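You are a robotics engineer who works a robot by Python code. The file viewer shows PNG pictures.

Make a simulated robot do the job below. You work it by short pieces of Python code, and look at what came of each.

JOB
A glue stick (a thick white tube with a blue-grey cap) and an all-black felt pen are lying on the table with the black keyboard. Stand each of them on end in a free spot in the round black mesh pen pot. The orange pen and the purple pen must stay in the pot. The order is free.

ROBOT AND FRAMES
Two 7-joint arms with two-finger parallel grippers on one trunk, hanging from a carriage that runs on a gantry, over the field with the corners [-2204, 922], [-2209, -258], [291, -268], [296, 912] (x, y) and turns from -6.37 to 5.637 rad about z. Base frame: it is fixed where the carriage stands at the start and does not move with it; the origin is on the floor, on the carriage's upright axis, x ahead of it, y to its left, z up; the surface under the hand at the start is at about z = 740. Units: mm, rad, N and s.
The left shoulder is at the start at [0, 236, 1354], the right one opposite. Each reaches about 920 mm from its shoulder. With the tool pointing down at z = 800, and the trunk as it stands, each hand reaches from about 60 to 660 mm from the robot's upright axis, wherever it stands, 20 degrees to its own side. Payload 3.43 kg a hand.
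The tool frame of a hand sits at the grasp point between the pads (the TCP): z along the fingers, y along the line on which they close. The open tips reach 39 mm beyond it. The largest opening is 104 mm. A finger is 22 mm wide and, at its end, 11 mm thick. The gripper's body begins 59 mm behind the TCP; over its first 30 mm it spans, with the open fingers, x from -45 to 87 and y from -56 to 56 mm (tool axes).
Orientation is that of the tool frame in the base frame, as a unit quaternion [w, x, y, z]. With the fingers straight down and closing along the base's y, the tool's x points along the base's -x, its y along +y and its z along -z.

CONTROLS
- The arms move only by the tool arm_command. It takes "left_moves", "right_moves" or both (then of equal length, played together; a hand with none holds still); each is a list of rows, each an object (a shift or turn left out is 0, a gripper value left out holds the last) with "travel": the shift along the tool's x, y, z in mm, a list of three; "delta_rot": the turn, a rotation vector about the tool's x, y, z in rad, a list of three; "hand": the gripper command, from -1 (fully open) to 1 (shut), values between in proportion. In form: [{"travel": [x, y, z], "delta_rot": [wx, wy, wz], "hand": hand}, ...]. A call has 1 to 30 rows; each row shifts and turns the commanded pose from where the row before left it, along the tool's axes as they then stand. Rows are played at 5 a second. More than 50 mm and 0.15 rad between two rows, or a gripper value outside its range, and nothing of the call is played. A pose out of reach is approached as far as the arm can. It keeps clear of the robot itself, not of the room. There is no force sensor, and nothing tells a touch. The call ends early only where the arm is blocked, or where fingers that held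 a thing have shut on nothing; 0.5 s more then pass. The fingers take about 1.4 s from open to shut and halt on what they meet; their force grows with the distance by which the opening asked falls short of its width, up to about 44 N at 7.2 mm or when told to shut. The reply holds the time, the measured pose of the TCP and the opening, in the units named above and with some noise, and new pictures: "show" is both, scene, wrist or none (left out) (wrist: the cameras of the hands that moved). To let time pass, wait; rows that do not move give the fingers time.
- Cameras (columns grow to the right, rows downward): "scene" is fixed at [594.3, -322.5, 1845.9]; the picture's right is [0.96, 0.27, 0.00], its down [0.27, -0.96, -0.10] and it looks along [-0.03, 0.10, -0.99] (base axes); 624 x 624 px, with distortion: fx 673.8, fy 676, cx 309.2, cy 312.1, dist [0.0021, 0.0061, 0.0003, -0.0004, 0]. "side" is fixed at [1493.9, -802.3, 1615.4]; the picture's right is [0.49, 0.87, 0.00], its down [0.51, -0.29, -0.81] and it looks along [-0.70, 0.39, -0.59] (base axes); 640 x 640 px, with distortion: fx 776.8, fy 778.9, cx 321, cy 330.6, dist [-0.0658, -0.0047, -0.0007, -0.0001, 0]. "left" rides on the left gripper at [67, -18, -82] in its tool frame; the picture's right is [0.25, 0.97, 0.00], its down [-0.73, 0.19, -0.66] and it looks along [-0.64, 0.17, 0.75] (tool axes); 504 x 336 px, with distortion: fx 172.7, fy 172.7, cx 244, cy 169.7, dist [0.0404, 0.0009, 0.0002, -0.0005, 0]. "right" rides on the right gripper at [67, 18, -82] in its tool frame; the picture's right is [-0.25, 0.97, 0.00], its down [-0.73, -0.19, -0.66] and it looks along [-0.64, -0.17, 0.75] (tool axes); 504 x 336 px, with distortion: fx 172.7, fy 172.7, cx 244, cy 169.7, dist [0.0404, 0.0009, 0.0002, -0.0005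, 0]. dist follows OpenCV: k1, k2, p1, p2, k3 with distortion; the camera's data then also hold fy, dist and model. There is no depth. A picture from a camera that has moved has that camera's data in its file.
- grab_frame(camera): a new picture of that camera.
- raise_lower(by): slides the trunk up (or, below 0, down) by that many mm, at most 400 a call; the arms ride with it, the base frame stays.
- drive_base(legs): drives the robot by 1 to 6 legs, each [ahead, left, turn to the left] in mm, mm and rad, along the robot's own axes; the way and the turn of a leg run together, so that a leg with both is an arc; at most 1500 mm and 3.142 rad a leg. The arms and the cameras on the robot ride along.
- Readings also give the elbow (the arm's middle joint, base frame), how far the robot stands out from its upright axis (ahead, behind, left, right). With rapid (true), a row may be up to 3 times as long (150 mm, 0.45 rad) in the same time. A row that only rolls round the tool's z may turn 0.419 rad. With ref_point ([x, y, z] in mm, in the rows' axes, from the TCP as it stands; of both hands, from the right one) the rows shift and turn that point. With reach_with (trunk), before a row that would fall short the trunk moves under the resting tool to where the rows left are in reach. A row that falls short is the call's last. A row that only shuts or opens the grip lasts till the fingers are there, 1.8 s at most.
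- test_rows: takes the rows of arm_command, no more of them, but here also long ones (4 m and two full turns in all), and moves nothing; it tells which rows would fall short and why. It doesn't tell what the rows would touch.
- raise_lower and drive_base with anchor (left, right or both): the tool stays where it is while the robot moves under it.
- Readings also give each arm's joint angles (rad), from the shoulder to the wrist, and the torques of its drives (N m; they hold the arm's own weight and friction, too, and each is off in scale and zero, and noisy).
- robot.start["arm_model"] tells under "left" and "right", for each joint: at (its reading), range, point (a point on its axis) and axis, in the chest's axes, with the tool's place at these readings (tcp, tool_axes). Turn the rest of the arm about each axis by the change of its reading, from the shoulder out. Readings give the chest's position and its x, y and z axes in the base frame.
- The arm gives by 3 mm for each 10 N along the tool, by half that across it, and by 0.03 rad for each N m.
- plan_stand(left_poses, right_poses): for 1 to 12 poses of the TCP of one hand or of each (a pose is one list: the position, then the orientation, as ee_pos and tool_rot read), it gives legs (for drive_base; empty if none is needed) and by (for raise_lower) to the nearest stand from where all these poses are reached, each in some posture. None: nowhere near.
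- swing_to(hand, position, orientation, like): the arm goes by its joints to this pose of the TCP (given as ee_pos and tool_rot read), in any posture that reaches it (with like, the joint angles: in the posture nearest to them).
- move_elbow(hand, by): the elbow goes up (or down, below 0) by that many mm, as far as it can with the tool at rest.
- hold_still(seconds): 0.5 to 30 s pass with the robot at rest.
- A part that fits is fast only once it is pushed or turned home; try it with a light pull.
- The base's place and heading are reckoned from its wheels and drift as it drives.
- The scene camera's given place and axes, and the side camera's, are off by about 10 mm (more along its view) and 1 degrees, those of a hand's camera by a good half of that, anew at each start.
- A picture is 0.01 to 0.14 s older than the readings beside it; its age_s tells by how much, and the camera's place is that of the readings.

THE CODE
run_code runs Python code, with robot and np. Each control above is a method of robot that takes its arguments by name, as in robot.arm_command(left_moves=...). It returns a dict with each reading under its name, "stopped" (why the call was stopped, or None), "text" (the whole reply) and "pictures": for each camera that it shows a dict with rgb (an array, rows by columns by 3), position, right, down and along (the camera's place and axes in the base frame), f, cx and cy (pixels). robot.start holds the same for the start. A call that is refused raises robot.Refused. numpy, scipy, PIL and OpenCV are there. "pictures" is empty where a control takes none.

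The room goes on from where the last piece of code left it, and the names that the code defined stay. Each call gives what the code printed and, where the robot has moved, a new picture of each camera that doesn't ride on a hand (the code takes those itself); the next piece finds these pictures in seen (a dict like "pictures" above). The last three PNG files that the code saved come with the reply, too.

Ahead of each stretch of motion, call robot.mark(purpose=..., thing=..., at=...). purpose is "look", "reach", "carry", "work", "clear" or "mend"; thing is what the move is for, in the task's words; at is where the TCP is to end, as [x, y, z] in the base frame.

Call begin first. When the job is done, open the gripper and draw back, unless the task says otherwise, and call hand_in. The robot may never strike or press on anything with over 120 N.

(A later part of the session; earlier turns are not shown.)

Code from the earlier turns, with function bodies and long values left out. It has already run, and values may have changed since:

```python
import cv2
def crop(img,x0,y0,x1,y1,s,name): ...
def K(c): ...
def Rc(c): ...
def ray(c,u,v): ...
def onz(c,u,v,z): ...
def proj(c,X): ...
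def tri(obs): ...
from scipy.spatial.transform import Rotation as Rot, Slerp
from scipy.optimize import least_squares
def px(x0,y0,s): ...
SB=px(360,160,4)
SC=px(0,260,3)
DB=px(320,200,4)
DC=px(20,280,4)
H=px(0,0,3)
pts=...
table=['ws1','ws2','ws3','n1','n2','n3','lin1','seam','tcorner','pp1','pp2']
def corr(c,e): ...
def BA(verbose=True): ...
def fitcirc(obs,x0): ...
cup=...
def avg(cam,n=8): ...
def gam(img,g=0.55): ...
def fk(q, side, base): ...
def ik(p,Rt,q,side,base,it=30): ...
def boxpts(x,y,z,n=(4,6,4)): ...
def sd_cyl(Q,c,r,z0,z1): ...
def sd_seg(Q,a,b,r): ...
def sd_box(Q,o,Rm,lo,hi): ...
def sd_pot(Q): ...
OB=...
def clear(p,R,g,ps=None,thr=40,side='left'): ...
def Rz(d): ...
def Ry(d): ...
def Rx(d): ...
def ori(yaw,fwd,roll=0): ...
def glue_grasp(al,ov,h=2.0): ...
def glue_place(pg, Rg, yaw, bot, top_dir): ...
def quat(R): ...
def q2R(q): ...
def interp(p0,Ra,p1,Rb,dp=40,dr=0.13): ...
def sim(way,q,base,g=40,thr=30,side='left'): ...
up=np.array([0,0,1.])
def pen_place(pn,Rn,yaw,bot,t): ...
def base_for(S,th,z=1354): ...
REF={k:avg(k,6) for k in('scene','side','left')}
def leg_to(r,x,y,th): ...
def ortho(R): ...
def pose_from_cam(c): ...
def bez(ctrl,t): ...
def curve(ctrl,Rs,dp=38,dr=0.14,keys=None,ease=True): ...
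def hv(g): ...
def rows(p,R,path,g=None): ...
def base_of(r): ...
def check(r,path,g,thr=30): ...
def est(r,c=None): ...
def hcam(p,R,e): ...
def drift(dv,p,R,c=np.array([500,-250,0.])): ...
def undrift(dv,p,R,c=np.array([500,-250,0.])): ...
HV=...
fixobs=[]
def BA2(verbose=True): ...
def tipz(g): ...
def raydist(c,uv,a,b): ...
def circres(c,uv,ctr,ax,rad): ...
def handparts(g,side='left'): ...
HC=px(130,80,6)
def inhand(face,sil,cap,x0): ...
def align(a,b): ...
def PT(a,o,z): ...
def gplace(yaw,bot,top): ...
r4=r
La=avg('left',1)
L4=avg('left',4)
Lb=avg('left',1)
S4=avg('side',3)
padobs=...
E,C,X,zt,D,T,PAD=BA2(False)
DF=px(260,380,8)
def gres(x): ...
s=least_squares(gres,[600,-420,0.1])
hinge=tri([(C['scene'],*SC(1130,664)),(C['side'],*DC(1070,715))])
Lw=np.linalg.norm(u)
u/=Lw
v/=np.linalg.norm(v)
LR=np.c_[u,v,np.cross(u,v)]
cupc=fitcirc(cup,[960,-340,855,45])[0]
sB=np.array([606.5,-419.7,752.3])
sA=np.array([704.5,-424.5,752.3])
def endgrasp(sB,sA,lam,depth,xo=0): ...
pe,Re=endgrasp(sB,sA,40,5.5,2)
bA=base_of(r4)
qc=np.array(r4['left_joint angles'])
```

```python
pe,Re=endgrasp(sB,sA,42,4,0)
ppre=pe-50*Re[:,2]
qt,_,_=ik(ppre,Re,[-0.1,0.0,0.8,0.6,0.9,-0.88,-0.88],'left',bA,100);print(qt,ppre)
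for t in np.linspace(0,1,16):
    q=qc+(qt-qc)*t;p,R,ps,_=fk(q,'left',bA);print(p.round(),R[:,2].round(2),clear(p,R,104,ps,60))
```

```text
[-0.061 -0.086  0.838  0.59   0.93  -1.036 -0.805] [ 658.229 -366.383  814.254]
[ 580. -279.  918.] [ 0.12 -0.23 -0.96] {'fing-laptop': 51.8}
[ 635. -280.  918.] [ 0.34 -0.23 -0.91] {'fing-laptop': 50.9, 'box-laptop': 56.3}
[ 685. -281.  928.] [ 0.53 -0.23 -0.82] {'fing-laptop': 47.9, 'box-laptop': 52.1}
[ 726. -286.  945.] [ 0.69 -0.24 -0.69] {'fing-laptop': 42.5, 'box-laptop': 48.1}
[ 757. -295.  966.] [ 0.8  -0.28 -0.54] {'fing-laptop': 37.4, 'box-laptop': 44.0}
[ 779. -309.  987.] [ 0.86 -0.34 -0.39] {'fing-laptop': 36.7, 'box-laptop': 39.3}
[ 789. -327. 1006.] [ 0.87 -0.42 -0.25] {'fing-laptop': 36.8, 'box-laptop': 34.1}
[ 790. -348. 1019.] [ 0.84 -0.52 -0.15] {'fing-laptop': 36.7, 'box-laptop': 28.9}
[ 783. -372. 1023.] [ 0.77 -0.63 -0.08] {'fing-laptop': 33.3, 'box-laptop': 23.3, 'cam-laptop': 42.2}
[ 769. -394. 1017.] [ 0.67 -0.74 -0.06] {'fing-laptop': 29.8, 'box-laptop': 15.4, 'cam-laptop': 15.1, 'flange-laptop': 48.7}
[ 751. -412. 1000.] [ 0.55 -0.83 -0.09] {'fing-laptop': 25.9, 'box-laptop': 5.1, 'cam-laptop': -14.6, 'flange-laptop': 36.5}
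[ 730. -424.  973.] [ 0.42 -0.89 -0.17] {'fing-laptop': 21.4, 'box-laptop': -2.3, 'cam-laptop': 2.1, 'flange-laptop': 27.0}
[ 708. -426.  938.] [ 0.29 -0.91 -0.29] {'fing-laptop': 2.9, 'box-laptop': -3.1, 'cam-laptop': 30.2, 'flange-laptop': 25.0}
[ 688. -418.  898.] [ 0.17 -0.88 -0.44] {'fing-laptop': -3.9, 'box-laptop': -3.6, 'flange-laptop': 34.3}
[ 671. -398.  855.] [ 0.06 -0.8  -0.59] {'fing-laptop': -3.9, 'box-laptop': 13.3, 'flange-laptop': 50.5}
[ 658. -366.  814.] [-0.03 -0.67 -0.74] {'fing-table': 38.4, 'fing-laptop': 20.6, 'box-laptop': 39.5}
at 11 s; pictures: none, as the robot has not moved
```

```python
def jpath(ctrl,base,dp=38,dr=0.14):
    ts=np.linspace(0,1,201);F=[fk(bez(ctrl,t),'left',base) for t in ts]
    Ps=np.array([f[0] for f in F]);RR=Rot.from_matrix([f[1] for f in F])
    c=np.r_[0,np.cumsum(np.maximum(np.linalg.norm(np.diff(Ps,axis=0),axis=1)/dp,(RR[:-1].inv()*RR[1:]).magnitude()/dr))]
    n=3
    while True:
        w=np.ones(n);w[0]=0.6;w[-1]=0.5
        if w.sum()>=c[-1]:break
        n+=1
    tt=np.interp(np.cumsum(w)/w.sum()*c[-1],c,ts)
    return [bez(ctrl,t) for t in tt]
qa=np.r_[-0.1,-0.55,0.95,1.35,2.1,0.5,-0.3];qb=np.r_[0.12,-0.5,0.95,1.15,1.1,-1.1,-0.7]
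qs=jpath([qc,qa,qb,qt],bA);path=[]
for q in qs:
    p,R,ps,_=fk(q,'left',bA);path.append((p,R));print(p.round(),R[:,2].round(2),q.round(2),clear(p,R,104,ps,60))
cur=(np.array([580.9,-279.3,919.4]),HV['L4'][2])
print(robot.test_rows(left_moves=rows(*cur,path+[(pe,Re)],104))['text'])
check(r4,path,104,0)
```

```text
[ 597. -278.  920.] [ 0.19 -0.24 -0.95] [-0.26 -0.47  1.01  1.22  2.56  1.76  0.12] {'fing-laptop': 52.0}
[ 624. -277.  925.] [ 0.3  -0.26 -0.92] [-0.25 -0.47  1.01  1.23  2.52  1.65  0.08] {'fing-laptop': 51.6}
[ 650. -275.  933.] [ 0.4  -0.27 -0.88] [-0.23 -0.48  1.    1.24  2.48  1.55  0.05] {'fing-laptop': 50.6}
[ 674. -273.  942.] [ 0.49 -0.28 -0.82] [-0.22 -0.48  1.    1.25  2.44  1.45  0.02] {'fing-laptop': 49.6}
[ 696. -271.  954.] [ 0.58 -0.29 -0.76] [-0.21 -0.49  0.99  1.25  2.4   1.35 -0.01] {'fing-laptop': 48.6}
[ 716. -270.  967.] [ 0.66 -0.3  -0.69] [-0.19 -0.49  0.99  1.25  2.35  1.25 -0.04] {'fing-laptop': 46.4}
[ 734. -269.  981.] [ 0.72 -0.32 -0.61] [-0.18 -0.49  0.99  1.26  2.31  1.15 -0.08] {'fing-laptop': 45.3}
[ 749. -268.  996.] [ 0.78 -0.33 -0.53] [-0.17 -0.49  0.98  1.26  2.27  1.06 -0.1 ] {'fing-laptop': 45.6}
[ 762. -268. 1011.] [ 0.82 -0.35 -0.45] [-0.16 -0.5   0.98  1.26  2.22  0.96 -0.13] {'fing-laptop': 49.7}
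[ 772. -270. 1026.] [ 0.85 -0.37 -0.37] [-0.15 -0.5   0.98  1.26  2.17  0.86 -0.16] {'fing-laptop': 57.1}
[ 780. -272. 1040.] [ 0.87 -0.4  -0.29] [-0.13 -0.5   0.97  1.25  2.13  0.77 -0.19] {}
[ 785. -275. 1054.] [ 0.88 -0.42 -0.22] [-0.12 -0.5   0.97  1.25  2.08  0.68 -0.22] {}
[ 788. -279. 1066.] [ 0.88 -0.46 -0.15] [-0.11 -0.5   0.97  1.25  2.03  0.58 -0.25] {}
[ 789. -284. 1077.] [ 0.87 -0.49 -0.08] [-0.1  -0.5   0.97  1.24  1.98  0.49 -0.27] {}
[ 789. -290. 1085.] [ 0.85 -0.53 -0.03] [-0.09 -0.49  0.96  1.23  1.94  0.4  -0.3 ] {}
[ 786. -297. 1092.] [ 0.82 -0.58  0.02] [-0.08 -0.49  0.96  1.22  1.89  0.31 -0.33] {}
[ 782. -304. 1096.] [ 0.78 -0.62  0.05] [-0.07 -0.49  0.96  1.21  1.84  0.22 -0.36] {}
[ 777. -312. 1097.] [ 0.74 -0.67  0.08] [-0.06 -0.48  0.95  1.2   1.79  0.13 -0.38] {}
[ 771. -320. 1096.] [ 0.7  -0.71  0.09] [-0.05 -0.48  0.95  1.19  1.74  0.04 -0.41] {}
[ 764. -328. 1092.] [ 0.65 -0.76  0.09] [-0.04 -0.47  0.95  1.18  1.69 -0.05 -0.43] {}
[ 757. -336. 1085.] [ 0.6  -0.8   0.08] [-0.03 -0.46  0.94  1.16  1.63 -0.14 -0.46] {}
[ 749. -344. 1076.] [ 0.54 -0.84  0.05] [-0.02 -0.45  0.94  1.14  1.58 -0.22 -0.49] {}
[ 741. -350. 1063.] [ 0.49 -0.87  0.02] [-0.02 -0.44  0.94  1.13  1.53 -0.31 -0.51] {}
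[ 733. -356. 1048.] [ 0.43 -0.9  -0.03] [-0.01 -0.43  0.93  1.1   1.48 -0.39 -0.54] {'fing-laptop': 55.7}
[ 725. -361. 1030.] [ 0.38 -0.92 -0.09] [-0.   -0.42  0.93  1.08  1.42 -0.48 -0.57] {'fing-laptop': 45.2}
[ 717. -364. 1011.] [ 0.32 -0.93 -0.15] [ 0.   -0.4   0.92  1.05  1.37 -0.56 -0.59] {'fing-laptop': 38.4}
[ 710. -366.  989.] [ 0.27 -0.94 -0.23] [ 0.   -0.38  0.92  1.02  1.31 -0.64 -0.62] {'fing-laptop': 19.8, 'box-laptop': 57.2}
[ 702. -366.  965.] [ 0.22 -0.93 -0.3 ] [ 0.01 -0.36  0.91  0.99  1.26 -0.72 -0.65] {'fing-laptop': -3.5, 'box-laptop': 53.9}
[ 696. -365.  940.] [ 0.17 -0.91 -0.39] [ 0.01 -0.33  0.9   0.95  1.2  -0.79 -0.67] {'fing-laptop': -3.9, 'box-laptop': 48.3}
[ 689. -363.  914.] [ 0.13 -0.87 -0.47] [ 0.   -0.3   0.9   0.9   1.14 -0.87 -0.7 ] {'fing-laptop': -3.9, 'box-laptop': 43.8}
[ 682. -360.  887.] [ 0.08 -0.83 -0.55] [-0.   -0.27  0.89  0.84  1.08 -0.93 -0.73] {'fing-laptop': 1.1, 'box-laptop': 43.5}
[ 675. -358.  859.] [ 0.04 -0.77 -0.63] [-0.01 -0.22  0.87  0.77  1.02 -0.99 -0.76] {'fing-laptop': 19.6, 'box-laptop': 47.4}
[ 666. -360.  830.] [-0.01 -0.7  -0.71] [-0.04 -0.14  0.85  0.67  0.96 -1.03 -0.79] {'fing-table': 54.4, 'fing-laptop': 23.3, 'box-laptop': 45.0}
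[ 658. -366.  814.] [-0.03 -0.67 -0.74] [-0.06 -0.09  0.84  0.59  0.93 -1.04 -0.81] {'fing-table': 38.4, 'fing-laptop': 20.6, 'box-laptop': 39.5}
Traceback (most recent call last):
  File "code30", line 18, in <module>
    print(robot.test_rows(left_moves=rows(*cur,path+[(pe,Re)],104))['text'])
          ~~~~~~~~~~~~~~~^^^^^^^^^^^^^^^^^^^^^^^^^^^^^^^^^^^^^^^^^^
Refused: the rows must be a list of 1 to 30 entries
at 11 s; pictures: none, as the robot has not moved
```

```python
HP=handparts(104);HP['fing']=(np.r_[boxpts((-11,11),(52,66),(-59,39),(2,2,6)),boxpts((-11,11),(-66,-52),(-59,39),(2,2,6))],0)
HQ=np.vstack([v[0] for v in HP.values()]);HR=np.concatenate([np.full(len(v[0]),v[1]) for v in HP.values()])
def mind(p,R):
    Q=HQ@R.T+p
    return np.array([(OB[o](Q)-HR).min()-m for o,m in(('laptop',0),('table',15),('purple',0),('pot',0),('cup',0))])
ts=np.linspace(0,1,26)
def f(x):
    ctrl=[qc,x[:7],x[7:],qt];F=[fk(bez(ctrl,t),'left',bA) for t in ts]
    Ps=np.array([f[0] for f in F]);RR=Rot.from_matrix([f[1] for f in F])
    r=list((np.diff(Ps,axis=0)/250).ravel())+list((RR[:-1].inv()*RR[1:]).as_rotvec().ravel())
    r+=list((np.diff([bez(ctrl,t) for t in ts],axis=0)*0.45).ravel())
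    for t,fr in zip(ts,F): r+=list(np.maximum(0,np.interp(t,[0,0.85,1],[42,42,20])-mind(fr[0],fr[1]))/50)
    return r
s=least_squares(f,np.r_[qa,qb],max_nfev=40);print(s.x)
qs=jpath([qc,s.x[:7],s.x[7:],qt],bA,dr=0.145);path=[]
for q in qs:
    p,R,ps,_=fk(q,'left',bA);path.append((p,R));print(p.round(),R[:,2].round(2),q.round(2),clear(p,R,104,ps,50))
print(len(path))
cur=(np.array([580.9,-279.3,919.4]),HV['L4'][2])
if len(path)<30: print(robot.test_rows(left_moves=rows(*cur,path+[(pe,Re)],104))['text'])
check(r4,path,104,0)
```

```text
[-0.782 -0.651  1.203  0.697  1.901  0.743  0.032  0.312 -1.318  1.28
  1.219  1.904 -0.206 -1.103]
[ 582. -281.  909.] [ 0.17 -0.22 -0.96] [-0.29 -0.47  1.02  1.19  2.55  1.76  0.13] {}
[ 586. -283.  898.] [ 0.26 -0.21 -0.94] [-0.33 -0.49  1.04  1.15  2.49  1.67  0.11] {}
[ 592. -284.  889.] [ 0.34 -0.2  -0.92] [-0.36 -0.51  1.06  1.12  2.44  1.57  0.1 ] {}
[ 598. -285.  882.] [ 0.42 -0.21 -0.88] [-0.38 -0.53  1.07  1.09  2.39  1.48  0.07] {}
[ 605. -286.  878.] [ 0.49 -0.23 -0.84] [-0.4  -0.56  1.08  1.06  2.34  1.39  0.04] {}
[ 612. -286.  875.] [ 0.55 -0.25 -0.8 ] [-0.4  -0.58  1.1   1.04  2.29  1.3   0.01] {}
[ 619. -286.  873.] [ 0.6  -0.27 -0.75] [-0.41 -0.61  1.11  1.02  2.25  1.2  -0.02] {}
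[ 626. -286.  873.] [ 0.64 -0.31 -0.7 ] [-0.41 -0.64  1.12  1.    2.21  1.11 -0.06] {}
[ 633. -285.  874.] [ 0.68 -0.34 -0.65] [-0.4  -0.66  1.13  0.99  2.17  1.02 -0.11] {}
[ 640. -284.  875.] [ 0.7  -0.38 -0.6 ] [-0.39 -0.69  1.14  0.98  2.13  0.92 -0.15] {}
[ 646. -283.  877.] [ 0.72 -0.42 -0.56] [-0.37 -0.71  1.15  0.97  2.09  0.83 -0.2 ] {'box-purple': 48.5}
[ 652. -281.  879.] [ 0.73 -0.46 -0.51] [-0.35 -0.73  1.15  0.96  2.05  0.73 -0.25] {'box-purple': 42.3}
[ 657. -280.  881.] [ 0.73 -0.49 -0.47] [-0.32 -0.76  1.16  0.96  2.01  0.64 -0.3 ] {'box-purple': 42.7}
[ 662. -278.  884.] [ 0.73 -0.53 -0.43] [-0.3  -0.77  1.16  0.95  1.97  0.54 -0.35] {'box-purple': 47.3, 'flange-purple': 46.8, 'wrist-orange': 47.3, 'wrist-purple': 48.1, 'fore-orange': 44.3, 'fore-purple': 45.1}
[ 666. -277.  886.] [ 0.72 -0.57 -0.39] [-0.27 -0.79  1.16  0.95  1.93  0.44 -0.4 ] {'box-purple': 49.1, 'flange-purple': 44.0, 'wrist-orange': 42.4, 'wrist-purple': 44.0, 'fore-orange': 39.4, 'fore-purple': 41.0}
[ 669. -275.  887.] [ 0.7  -0.61 -0.36] [-0.23 -0.8   1.16  0.95  1.89  0.35 -0.46] {'box-purple': 48.6, 'flange-orange': 49.1, 'flange-purple': 43.0, 'wrist-orange': 39.6, 'wrist-purple': 41.9, 'fore-orange': 36.6, 'fore-purple': 38.9}
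[ 671. -274.  888.] [ 0.68 -0.65 -0.34] [-0.2  -0.81  1.16  0.94  1.85  0.25 -0.51] {'flange-orange': 49.2, 'flange-purple': 43.5, 'wrist-orange': 38.9, 'wrist-purple': 41.7, 'fore-orange': 35.9, 'fore-purple': 38.7}
[ 673. -274.  889.] [ 0.65 -0.69 -0.31] [-0.17 -0.81  1.16  0.94  1.8   0.16 -0.56] {'flange-purple': 45.3, 'wrist-orange': 40.0, 'wrist-purple': 43.2, 'fore-orange': 37.0, 'fore-purple': 40.2}
[ 673. -274.  888.] [ 0.62 -0.72 -0.3 ] [-0.14 -0.81  1.15  0.94  1.76  0.06 -0.61] {'fing-laptop': 49.8, 'flange-purple': 48.0, 'wrist-orange': 42.6, 'wrist-purple': 45.8, 'fore-orange': 39.6, 'fore-purple': 42.9}
[ 673. -275.  887.] [ 0.58 -0.76 -0.29] [-0.1  -0.8   1.14  0.93  1.71 -0.03 -0.66] {'fing-laptop': 48.4, 'wrist-orange': 46.3, 'wrist-purple': 49.4, 'fore-orange': 43.3, 'fore-purple': 46.4}
[ 673. -278.  884.] [ 0.54 -0.79 -0.29] [-0.07 -0.78  1.13  0.92  1.66 -0.13 -0.7 ] {'fing-laptop': 47.8, 'fore-orange': 47.7}
[ 671. -281.  880.] [ 0.49 -0.82 -0.3 ] [-0.05 -0.76  1.11  0.91  1.61 -0.22 -0.74] {'fing-laptop': 46.5, 'cam-pot': 47.4}
[ 670. -285.  875.] [ 0.44 -0.84 -0.31] [-0.02 -0.72  1.1   0.9   1.55 -0.32 -0.77] {'fing-laptop': 44.7, 'cam-pot': 44.9}
[ 668. -290.  868.] [ 0.38 -0.86 -0.34] [-0.01 -0.68  1.07  0.88  1.49 -0.41 -0.8 ] {'fing-laptop': 43.5, 'cam-pot': 45.9}
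[ 666. -297.  860.] [ 0.32 -0.87 -0.37] [ 0.01 -0.63  1.05  0.85  1.43 -0.5  -0.83] {'fing-laptop': 43.1}
[ 664. -305.  852.] [ 0.26 -0.87 -0.41] [ 0.02 -0.57  1.03  0.83  1.36 -0.59 -0.84] {'fing-laptop': 43.1}
[ 662. -313.  843.] [ 0.19 -0.87 -0.46] [ 0.02 -0.51  1.    0.8   1.29 -0.67 -0.85] {'fing-laptop': 43.6}
[ 660. -323.  833.] [ 0.13 -0.84 -0.52] [ 0.01 -0.43  0.97  0.76  1.22 -0.76 -0.85] {'fing-laptop': 44.1}
[ 659. -334.  825.] [ 0.07 -0.81 -0.58] [ 0.   -0.34  0.93  0.72  1.14 -0.84 -0.85] {'fing-table': 45.7, 'fing-laptop': 44.2}
[ 659. -346.  819.] [ 0.02 -0.76 -0.64] [-0.02 -0.25  0.9   0.67  1.06 -0.92 -0.84] {'fing-table': 40.9, 'fing-laptop': 43.3}
[ 658. -359.  815.] [-0.02 -0.7  -0.71] [-0.05 -0.14  0.86  0.62  0.97 -1.   -0.82] {'fing-table': 38.4, 'fing-laptop': 29.2}
[ 658. -366.  814.] [-0.03 -0.67 -0.74] [-0.06 -0.09  0.84  0.59  0.93 -1.04 -0.81] {'fing-table': 38.4, 'fing-laptop': 20.6, 'box-laptop': 39.5}
32
[ 582. -281.  909.] 0.0 [-0.29 -0.46  1.    1.21  2.55  1.77  0.13] {}
[ 586. -283.  898.] 0.0 [-0.33 -0.46  0.98  1.2   2.48  1.69  0.1 ] {}
[ 592. -284.  889.] 0.0 [-0.36 -0.47  0.96  1.19  2.43  1.61  0.08] {}
[ 598. -285.  882.] 0.0 [-0.38 -0.47  0.94  1.19  2.38  1.52  0.04] {}
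[ 605. -286.  878.] 0.0 [-0.4  -0.48  0.92  1.19  2.33  1.44  0.01] {}
[ 612. -286.  875.] 0.0 [-0.4  -0.5   0.9   1.19  2.29  1.35 -0.03] {}
[ 619. -286.  873.] 0.0 [-0.41 -0.51  0.89  1.2   2.25  1.26 -0.08] {}
[ 626. -286.  873.] 0.0 [-0.41 -0.53  0.87  1.2   2.21  1.17 -0.13] {}
[ 633. -285.  874.] 0.0 [-0.4  -0.54  0.86  1.21  2.18  1.08 -0.18] {}
[ 640. -284.  875.] 0.0 [-0.39 -0.56  0.85  1.21  2.15  0.99 -0.24] {}
[ 646. -283.  877.] 0.0 [-0.37 -0.58  0.84  1.22  2.13  0.89 -0.3 ] {}
[ 652. -281.  879.] 0.0 [-0.35 -0.59  0.83  1.22  2.11  0.79 -0.37] {}
[ 657. -280.  881.] 0.0 [-0.32 -0.61  0.83  1.22  2.09  0.7  -0.44] {}
[ 662. -278.  884.] 0.0 [-0.3  -0.63  0.83  1.22  2.08  0.6  -0.51] {}
[ 666. -277.  886.] 0.0 [-0.27 -0.65  0.83  1.22  2.08  0.5  -0.6 ] {}
[ 669. -275.  887.] 0.0 [-0.23 -0.67  0.85  1.21  2.09  0.39 -0.69] {}
[ 671. -274.  888.] 0.0 [-0.2  -0.69  0.88  1.18  2.11  0.29 -0.8 ] {}
[ 673. -274.  889.] 0.0 [-0.17 -0.72  0.94  1.12  2.14  0.19 -0.92] {}
[ 673. -274.  888.] 0.0 [-0.14 -0.77  1.05  1.02  2.18  0.07 -1.04] {}
[ 673. -275.  887.] 0.0 [-0.1  -0.82  1.19  0.88  2.17 -0.04 -1.12] {}
[ 673. -278.  884.] 0.0 [-0.07 -0.85  1.31  0.75  2.11 -0.15 -1.15] {}
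[ 671. -281.  880.] 0.0 [-0.05 -0.84  1.38  0.64  2.02 -0.24 -1.15] {}
[ 670. -285.  875.] 0.0 [-0.02 -0.82  1.42  0.56  1.93 -0.33 -1.16] {}
[ 668. -290.  868.] 0.0 [-0.01 -0.78  1.45  0.48  1.83 -0.41 -1.16] {}
[ 666. -297.  860.] 0.0 [ 0.01 -0.73  1.46  0.41  1.73 -0.48 -1.17] {}
[ 664. -305.  852.] 0.0 [ 0.02 -0.66  1.46  0.33  1.63 -0.55 -1.17] {}
[ 662. -313.  843.] 0.0 [ 0.02 -0.58  1.45  0.26  1.53 -0.61 -1.16] {}
[ 660. -323.  833.] 0.0 [ 0.01 -0.49  1.43  0.18  1.42 -0.67 -1.15] {}
[ 659. -334.  825.] 0.0 [ 0.   -0.38  1.39  0.11  1.3  -0.73 -1.13] {}
[ 659. -346.  819.] 0.0 [-0.02 -0.26  1.35  0.04  1.19 -0.78 -1.1 ] {}
[ 658. -359.  815.] 0.0 [-0.05 -0.14  1.26  0.03  1.05 -0.85 -1.04] {}
[ 658. -366.  814.] 0.0 [-0.06 -0.08  1.22  0.04  0.99 -0.88 -1.  ] {}
at 11 s; pictures: none, as the robot has not moved
```

```python
for off,lam in(([0,125,85],42),([0,140,90],42),([-10,130,75],48),([0,150,80],48)):
    _,Rm=endgrasp(sB,sA,lam,4,0);pm=pe+off
    qm,_,_=ik(pm,Rm,[0.02,-0.45,1.0,0.8,1.0,-1.0,-0.84],'left',bA,100);cl={};Ps=[]
    for t in np.linspace(0,1,30):
        q=qc+(qm-qc)*t;p,R,ps,_=fk(q,'left',bA);Ps.append(p)
        for k,v in clear(p,R,14,ps,70).items(): cl[k]=min(v,cl.get(k,99))
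    print(pm.round(),qm,cl,np.max(Ps,0).round(),np.min(Ps,0).round(),sd_seg(np.array(Ps),Ps[0],Ps[-1],0).max())
```

```text
[ 657. -275.  862.] [ 0.083 -0.503  1.12   0.85   1.003 -1.262 -0.776] {'box-laptop': 61.6, 'fing-laptop': -2.4, 'cam-laptop': 58.2} [ 794. -271. 1071.] [ 580. -359.  862.] 247.8564149675938
[ 657. -260.  867.] [ 0.111 -0.554  1.145  0.888  1.019 -1.294 -0.783] {'box-laptop': 61.8, 'fing-laptop': 9.3, 'cam-laptop': 69.1} [ 795. -260. 1075.] [ 580. -347.  867.] 249.6112995163034
[ 647. -270.  852.] [ 0.108 -0.543  1.07   0.891  1.118 -1.188 -0.918] {'box-laptop': 61.8, 'cam-laptop': 63.9, 'fing-laptop': 7.9} [ 794. -266. 1047.] [ 580. -339.  852.] 239.48622262497307
[ 657. -250.  857.] [ 0.164 -0.57   1.087  0.911  1.147 -1.245 -0.935] {'box-laptop': 61.8, 'fing-laptop': 22.7} [ 801. -250. 1052.] [ 580. -324.  857.] 241.77018361083478
at 11 s; pictures: none, as the robot has not moved
```

```python
print(robot.test_rows(left_moves=rows(*cur,path[:30],104))['text'])
print(robot.test_rows(left_moves=rows(*cur,path[1:8:2]+path[8:]+[(pe,Re)],104))['text'])
```

```text
every row is in reach
every row is in reach
at 11 s; pictures: scene, side
```

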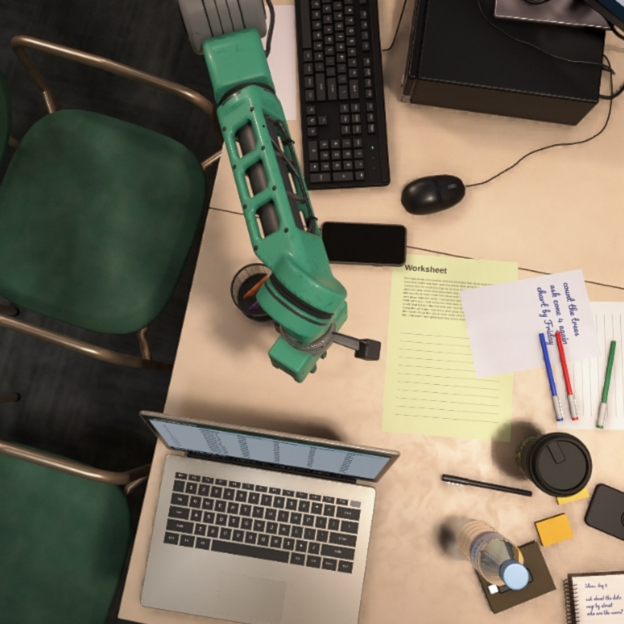

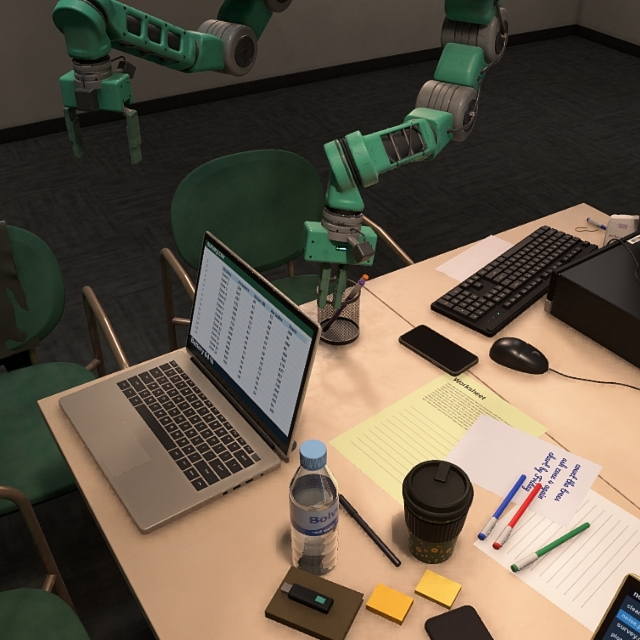

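```python
robot.mark(purpose='mend',thing='glue stick',at=pe.round(1).tolist())
r=robot.arm_command(left_moves=rows(*cur,path[:30],[14]*20+[104]*10),show='wrist');print(r['text']);r5=r;cur=path[29]
L5=avg('left',5);crop(gam(L5['rgb'],0.6),0,0,504,336,3,'a.png')
print(cur,est(r,L5))
```

```text
time_s: 17.5
left_ee_pos: [658.4, -344.3, 818.6]
left_tool_rot: [0.287, 0.601, 0.68, -0.308]
left_finger_gap: 103.9
left_joint angles: [-0.017, -0.291, 1.234, 0.255, 1.133, -0.827, -1.005]
left_joint torques: [-0.04, 13.99, 17.88, 10.47, 0.62, 0.55, 0.24]
left_elbow: [418.1, 60.5, 1128.5]
right_ee_pos: [173.7, -506.9, 1091.1]
right_tool_rot: [0.0, 0.381, 0.925, 0.0]
right_finger_gap: 103.9
right_joint angles: [0.309, -0.979, 1.679, 1.365, 1.827, 2.88, 1.518]
right_joint torques: [0.28, 6.58, 20.18, 9.52, 0.11, -0.18, 0.05]
right_elbow: [13.3, -199.0, 1160.0]
left joints allow a turn about the tool's z of: [2.269, -4.014]
trunk travel left (down, up): [-364.0, 276.0]
robot x, y, heading: [175.7, -29.4, -0.781]
stands out: [630.0, 214.0, 308.0, 408.0]
chest position: [177.6, -30.3, 1349.1]
chest axes: [[0.7112, -0.703, 0.0], [0.703, 0.7112, 0.0], [0.0, 0.0, 1.0]]
(array([ 658.588, -345.521,  818.709]), array([[-0.117,  0.993,  0.023],
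       [ 0.639,  0.093, -0.764],
       [-0.761, -0.075, -0.645]])) (array([ 659.04 , -344.8  ,  819.425]), array([[-0.112,  0.993,  0.022],
       [ 0.64 ,  0.089, -0.764],
       [-0.76 , -0.072, -0.645]]))
at 17 s; pictures: scene, side, a.png
```

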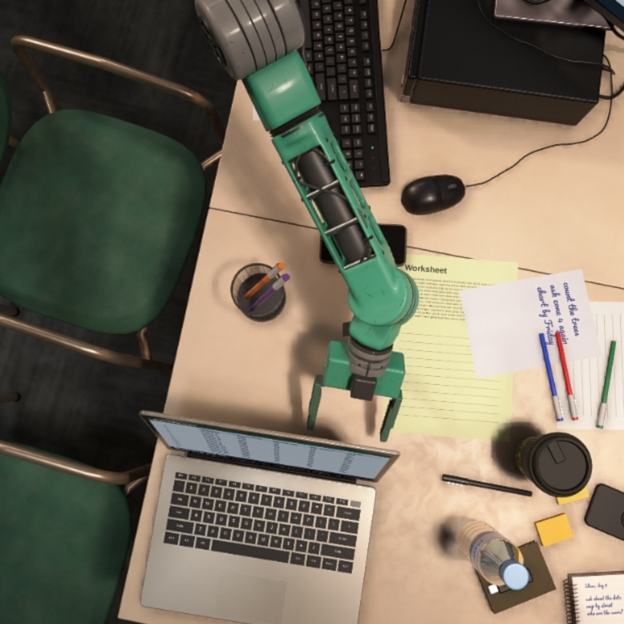

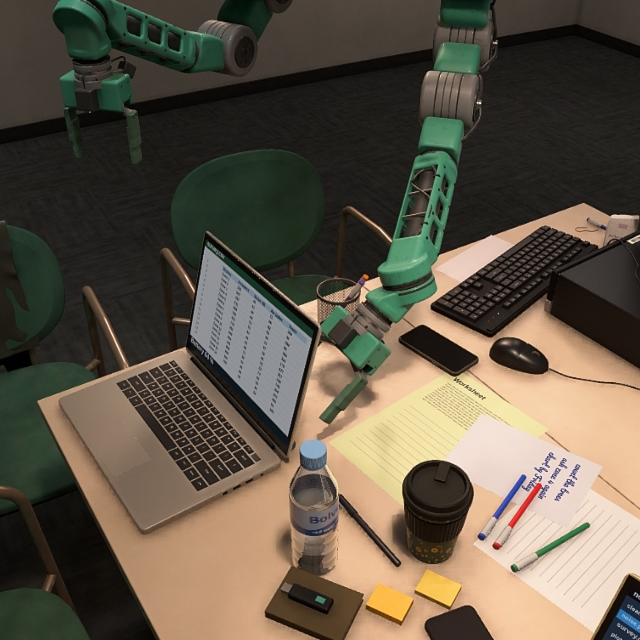

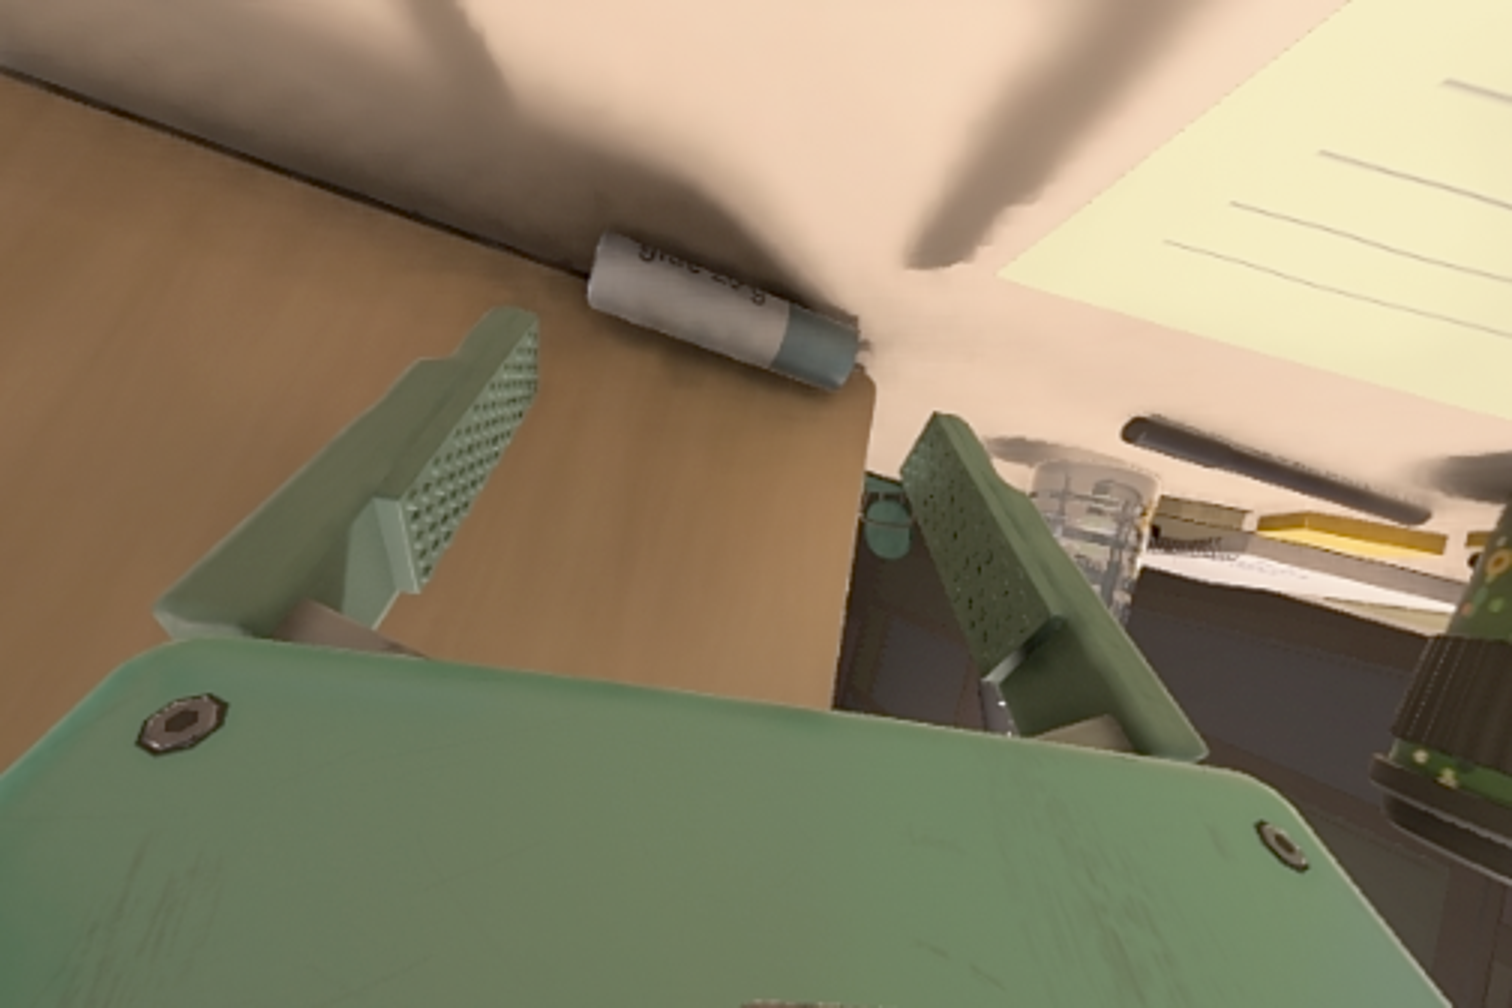

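```python
crop(gam(L5['rgb'],0.55),185,65,345,145,9,'a.png')
crop(gam(L5['rgb'],0.55),360,120,504,200,9,'b.png')
S5=avg('side',4);T5=avg('scene',4)
crop(np.hstack([gam(S5['rgb'],0.6)[370:480,270:380],gam(T5['rgb'],0.6)[350:460,295:405]]),0,0,220,110,7,'c.png')
```

```text
at 17 s; pictures: a.png, b.png, c.png
```

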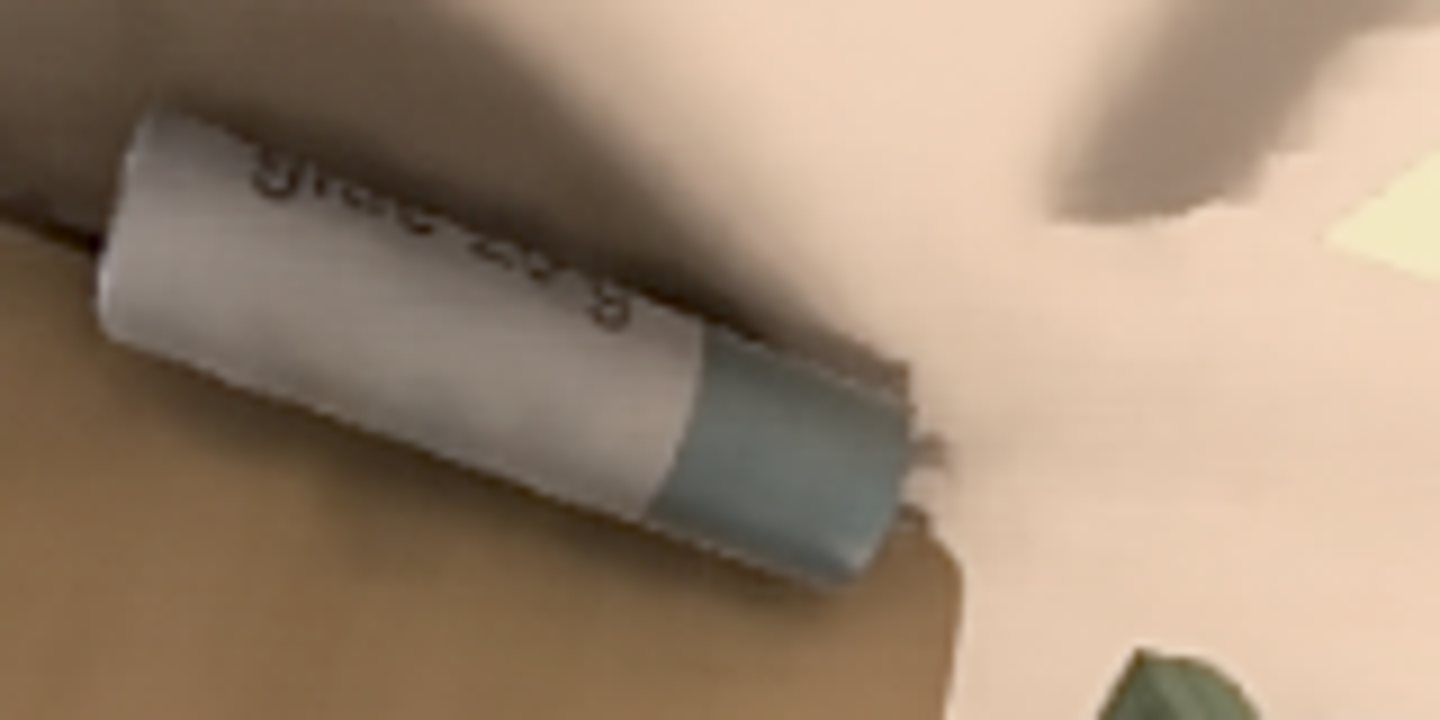

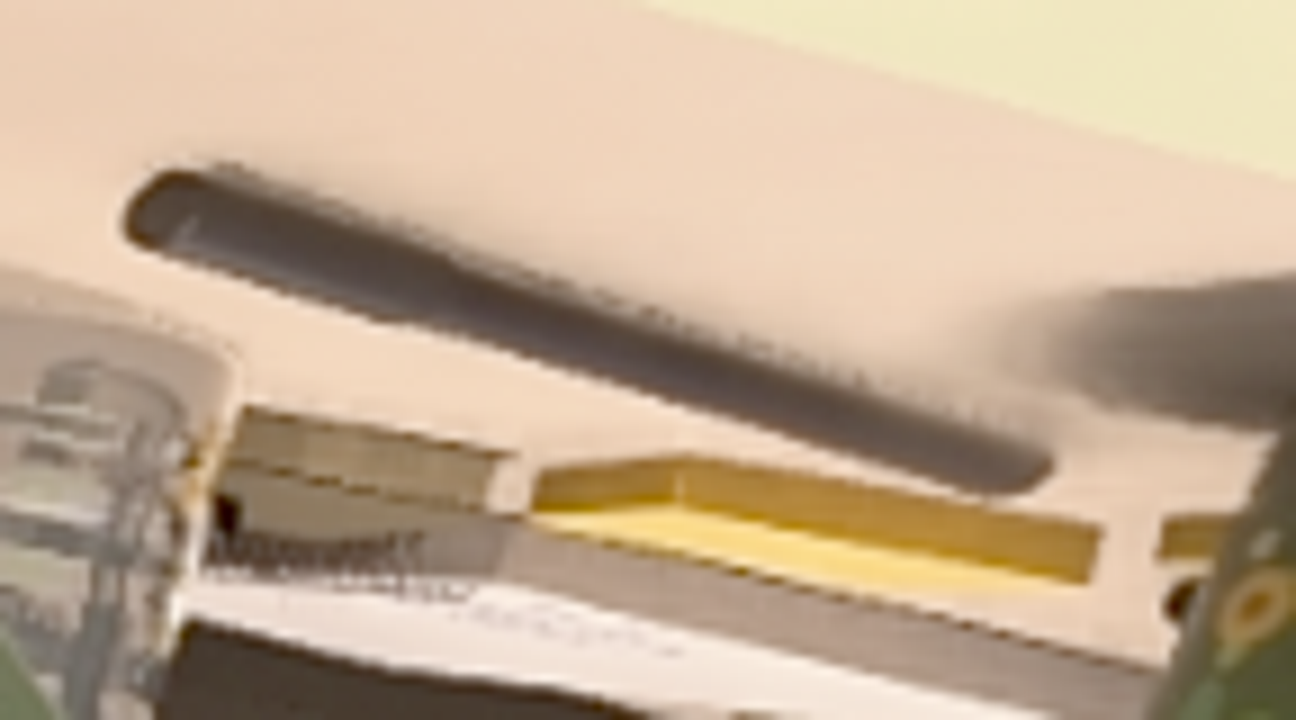

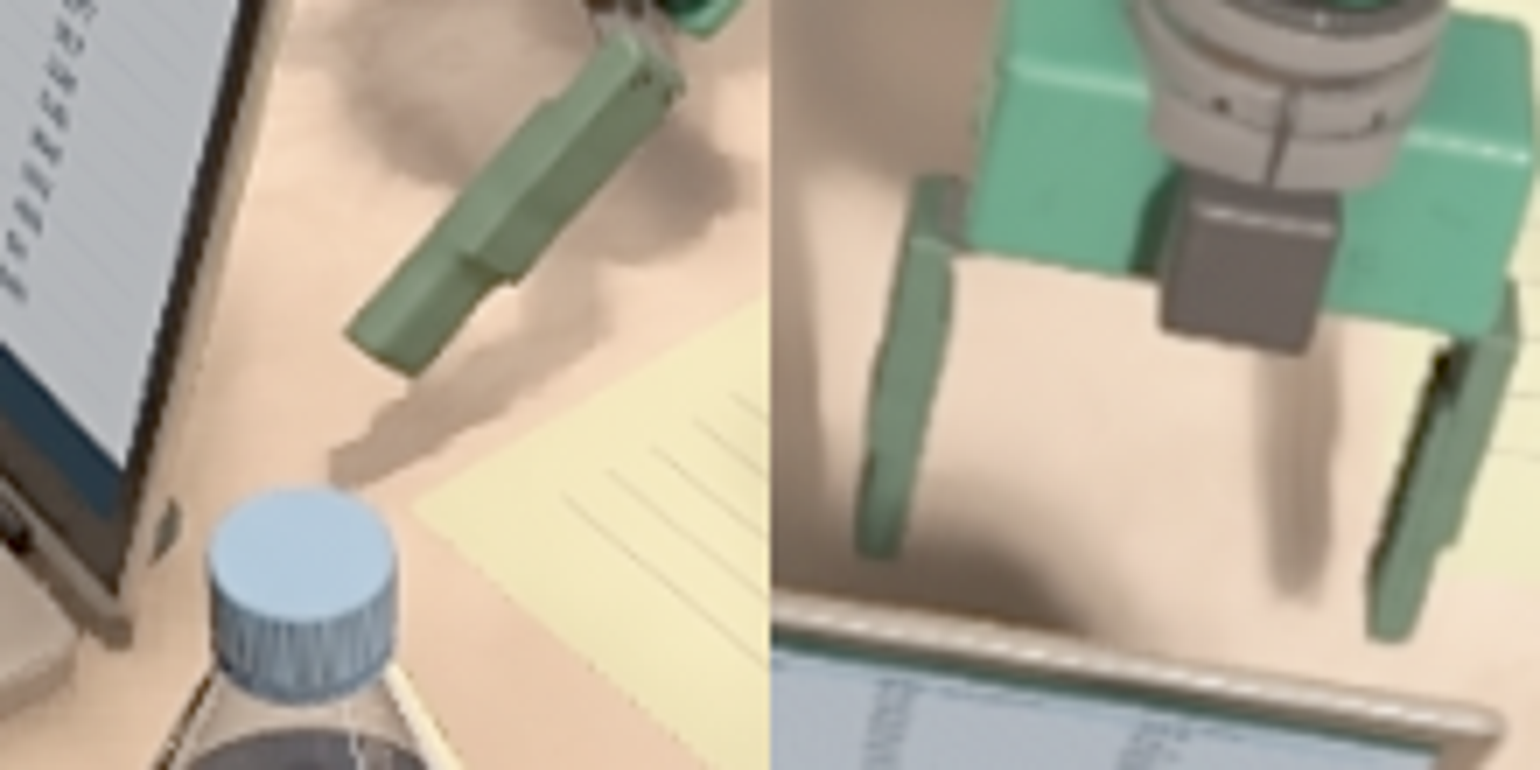

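```python
HD=px(185,65,9);HE=px(360,120,9);DG=px(270,370,7);SG=px(295-110,350,7)
def est3(r,c):
    p,R=est(r,c);p3,R3=fk(r['left_joint angles'],'left',base_of(r))[:2]
    return (2*p+p3)/3,ortho(2*R+R3)
HV['L5']=(1,*est3(r5,L5));HV['L4']=(1,*est3(r4,L4))
pts['ws1']['L5']=HD(1322,238);pts['penA']['L5']=HE(160,208);pts['penB']['L5']=HE(1025,470)
pts['line1']={'scene':SB(139,1018),'side':DB(120,960),'L5':H(1164,240)};X['line1']=onz(C['scene'],*SB(139,1018),740);table.append('line1')
fixobs+=[('side',DG(344,333),'L5',[-10.5,53,38.5]),('scene',SG(878,557),'L5',[-10.3,-57.3,38.5]),('scene',SG(1389,640),'L5',[-10.3,57.3,38.5]),('side',DG(412,377),'L5',[10.3,60,38.5])]
E,C,X,zt,D,T,PAD=BA2(False)
for k,uv,v,Y in fixobs: print(k,v,proj(C[k],T[v][0]+T[v][1]@np.array(Y))[0]-uv)
for k in('ws1','line1','penA','penB'):print(k,X[k],{v:(proj(C[v],X[k])[0]-uv).round(1).tolist() for v,uv in pts[k].items()})
def gres(x):
    B=np.array([x[0],x[1],x[5]]);ax=np.array([np.cos(x[2]),np.sin(x[2]),0]);A=B+ax*x[3];r=[];g=x[4]
    for p in [(908,198),(918,110),(932,5),(965,198),(982,100),(1002,5)]: r.append(0.6*(raydist(C['L4'],H(*p),A,B)-g))
    for p in [(275,487),(293,515),(280,552),(252,570)]: r.append(0.3*circres(C['side'],DF(*p),A,ax,g))
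    for p in [(180,113),(420,210),(680,312),(880,395),(130,343),(400,440),(640,520),(820,583)]: r.append(raydist(C['L5'],HD(*p),A,B)-g)
    th=np.linspace(0,2*np.pi,720);e1=np.cross(ax,up)
    for ctr,ps in((B,[(150,118),(118,190),(97,280)]),(A,[(911,430),(899,500),(865,568)])):
        uv=proj(C['L5'],ctr+(g-0.3)*(np.outer(np.cos(th),e1)+np.outer(np.sin(th),up)))
        for p in ps: r.append(cv2.pointPolygonTest(uv.astype(np.float32),HD(*p),True))
    r.append(x[5]-g-zt);r.append((g-12.3)*2)
    return r
s=least_squares(gres,[606,-420,-0.05,98,12.3,752.3],diff_step=None,x_scale=[1,1,0.01,1,1,1],jac=lambda x:np.array([(np.array(gres(x+h))-np.array(gres(x-h)))/(2*h.sum()) for h in np.diag([.1,.1,.001,.1,.1,.1])]).T)
print(s.x,s.fun.round(1));gf=s.x
print(T['L5'][0]-HV['L5'][1],cur[0]-HV['L5'][1])
```

```text
table 741.0084481627919 +- 0.8129190584770495 pad [ 10.274  38.674 -30.298   0.186   0.985] cost 73.27565959388053 drift [array([0., 0., 0.]), array([-0.62 ,  0.668, -0.002])]
side L5 [-0.37  -0.347]
scene L5 [-0.537  0.137]
scene L5 [-0.663  0.569]
side L5 [-0.812 -0.191]
ws1 [ 716.532 -361.317  741.162] {'scene': [0.2, -0.5], 'side': [-0.7, 0.1], 'L0': [-0.2, 0.1], 'R0': [0.2, 0.5], 'L1': [-0.2, 0.3], 'L5': [0.0, -0.2]}
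line1 [ 731.803 -329.061  741.359] {'scene': [0.3, -0.4], 'side': [0.2, 0.8], 'L5': [-0.2, -0.1]}
penA [ 828.306 -406.693  747.514] {'scene': [-0.4, -0.5], 'side': [-1.1, 0.6], 'R0': [0.6, 0.5], 'L5': [0.2, 0.3]}
penB [ 973.668 -395.739  745.298] {'scene': [-0.1, -0.0], 'side': [0.7, 0.0], 'R0': [0.1, -0.5], 'L5': [-0.2, 0.1]}
[ 609.433 -418.186   -0.046   94.962   12.332  755.426] [ 0.9  1.1  0.9 -0.6 -0.7 -0.2 -1.2 -0.2  1.   1.1 -1.6 -1.1 -0.4 -0.3
  1.2  0.7 -0.3 -0.7 -0.3 -0.  -0.2  0.6  0.4 -0.1  2.1  0.1]
[-0.916  0.332 -0.321] [-0.225 -1.176 -0.549]
at 17 s; pictures: none, as the robot has not moved
```

```python
from scipy.ndimage import map_coordinates as mc
def prof(img,c,Q):
    uv=proj(c,Q);return np.array([mc(img[...,k].astype(float),[uv[:,1],uv[:,0]],order=1) for k in range(3)]).T
for xs in(np.arange(494,510,1.),np.arange(594,608,1.)):
    pr=prof(REF['scene']['rgb'],C['scene'],np.c_[xs,np.full(len(xs),-280),np.full(len(xs),764)])
    print([(x,*p.round().astype(int).tolist()) for x,p in zip(xs.tolist(),pr)])
for Lfix in(96,97,98):
    g2=lambda x:gres(x)+[(x[3]-Lfix)*10]
    s=least_squares(g2,[606,-420,-0.05,98,12.3,752.3],x_scale=[1,1,0.01,1,1,1],jac=lambda x:np.array([(np.array(g2(x+h))-np.array(g2(x-h)))/(2*h.sum()) for h in np.diag([.1,.1,.001,.1,.1,.1])]).T)
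    print(s.x,s.cost,s.fun.round(1))
```

```text
[(494.0, 204, 169, 142), (495.0, 193, 159, 133), (496.0, 178, 146, 121), (497.0, 159, 129, 105), (498.0, 147, 119, 97), (499.0, 138, 112, 91), (500.0, 132, 109, 90), (501.0, 127, 108, 92), (502.0, 122, 109, 95), (503.0, 121, 115, 105), (504.0, 120, 122, 116), (505.0, 119, 129, 125), (506.0, 117, 134, 133), (507.0, 116, 136, 136), (508.0, 115, 137, 137), (509.0, 114, 137, 137)]
[(594.0, 233, 220, 207), (595.0, 233, 221, 207), (596.0, 233, 221, 207), (597.0, 235, 222, 208), (598.0, 235, 220, 206), (599.0, 228, 211, 195), (600.0, 216, 196, 177), (601.0, 200, 175, 155), (602.0, 193, 165, 142), (603.0, 189, 158, 134), (604.0, 191, 158, 133), (605.0, 193, 159, 134), (606.0, 196, 162, 136), (607.0, 199, 165, 138)]
[ 608.605 -418.006   -0.051   95.998   12.326  755.382] 10.3736268135282 [ 0.8  1.1  1.  -0.5 -0.7 -0.2 -1.1 -0.1  1.   1.  -1.7 -1.1 -0.3 -0.2
  1.2  0.8 -0.3 -0.8 -1.2  0.7  0.4  0.6  0.5 -0.   2.   0.1 -0. ]
[ 608.301 -418.248   -0.054   96.989   12.294  755.238] 11.024364696311634 [ 0.9  1.2  1.2 -0.6 -0.8 -0.4 -0.9 -0.2  0.8  0.8 -1.7 -1.1 -0.3 -0.1
  1.3  0.8 -0.3 -0.7 -1.5  0.4  0.1  1.   0.9  0.3  1.9 -0.  -0.1]
[ 608.022 -418.445   -0.057   97.98    12.261  755.102] 12.613561781701977 [ 1.   1.4  1.4 -0.6 -0.9 -0.5 -0.6 -0.2  0.6  0.5 -1.7 -1.1 -0.2 -0.
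  1.4  0.9 -0.2 -0.7 -1.8  0.1 -0.2  1.2  1.3  0.7  1.8 -0.1 -0.2]
at 17 s; pictures: none, as the robot has not moved
```

```python
sB=np.array([608.3,-418.8,754.3]);sA=np.array([705.2,-423.8,754.3])
pe,Re=undrift(D[1],*endgrasp(sB,sA,42,4,0))
cur=(HV['L5'][1]*0.6+cur[0]*0.4,ortho(HV['L5'][2]+cur[1]))
path=curve([cur[0],pe-50*Re[:,2],pe-24*Re[:,2]],[cur[1],Re],dp=22)
r=robot.arm_command(left_moves=rows(*cur,path),show='wrist');print(r['text']);r6=r;cur=path[-1]
L6=avg('left',5);crop(gam(L6['rgb'],0.55),160,80,330,180,9,'a.png')
S6=avg('side',4);crop(gam(S6['rgb'],0.6),260,380,360,490,8,'b.png')
print(cur,est3(r,L6))
```

```text
time_s: 18.8
left_ee_pos: [659.6, -383.4, 798.3]
left_tool_rot: [0.247, 0.676, 0.644, -0.259]
left_finger_gap: 103.9
left_joint angles: [-0.084, 0.017, 0.939, 0.255, 0.951, -0.899, -0.932]
left_joint torques: [-0.66, 18.72, 17.39, 10.23, 0.52, 0.67, 0.12]
left_elbow: [445.2, 17.8, 1121.9]
right_ee_pos: [173.8, -506.9, 1091.2]
right_tool_rot: [0.0, 0.381, 0.925, 0.0]
right_finger_gap: 103.9
right_joint angles: [0.309, -0.979, 1.679, 1.365, 1.827, 2.88, 1.518]
right_joint torques: [0.19, 6.06, 20.19, 9.16, 0.09, -0.12, 0.05]
right_elbow: [13.3, -199.0, 1160.0]
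left joints allow a turn about the tool's z of: [2.269, -4.014]
trunk travel left (down, up): [-364.0, 276.0]
robot x, y, heading: [175.7, -29.4, -0.781]
stands out: [659.0, 214.0, 312.0, 408.0]
chest position: [177.6, -30.3, 1349.1]
chest axes: [[0.7112, -0.703, 0.0], [0.703, 0.7112, 0.0], [0.0, 0.0, 1.0]]
(array([ 659.591, -383.343,  796.933]), array([[ 0.037,  0.999, -0.033],
       [ 0.742, -0.05 , -0.668],
       [-0.669,  0.   , -0.743]])) (array([ 659.618, -383.41 ,  797.945]), array([[ 0.036,  0.999, -0.031],
       [ 0.744, -0.048, -0.667],
       [-0.667,  0.001, -0.745]]))
at 19 s; pictures: scene, side, a.png, b.png
```

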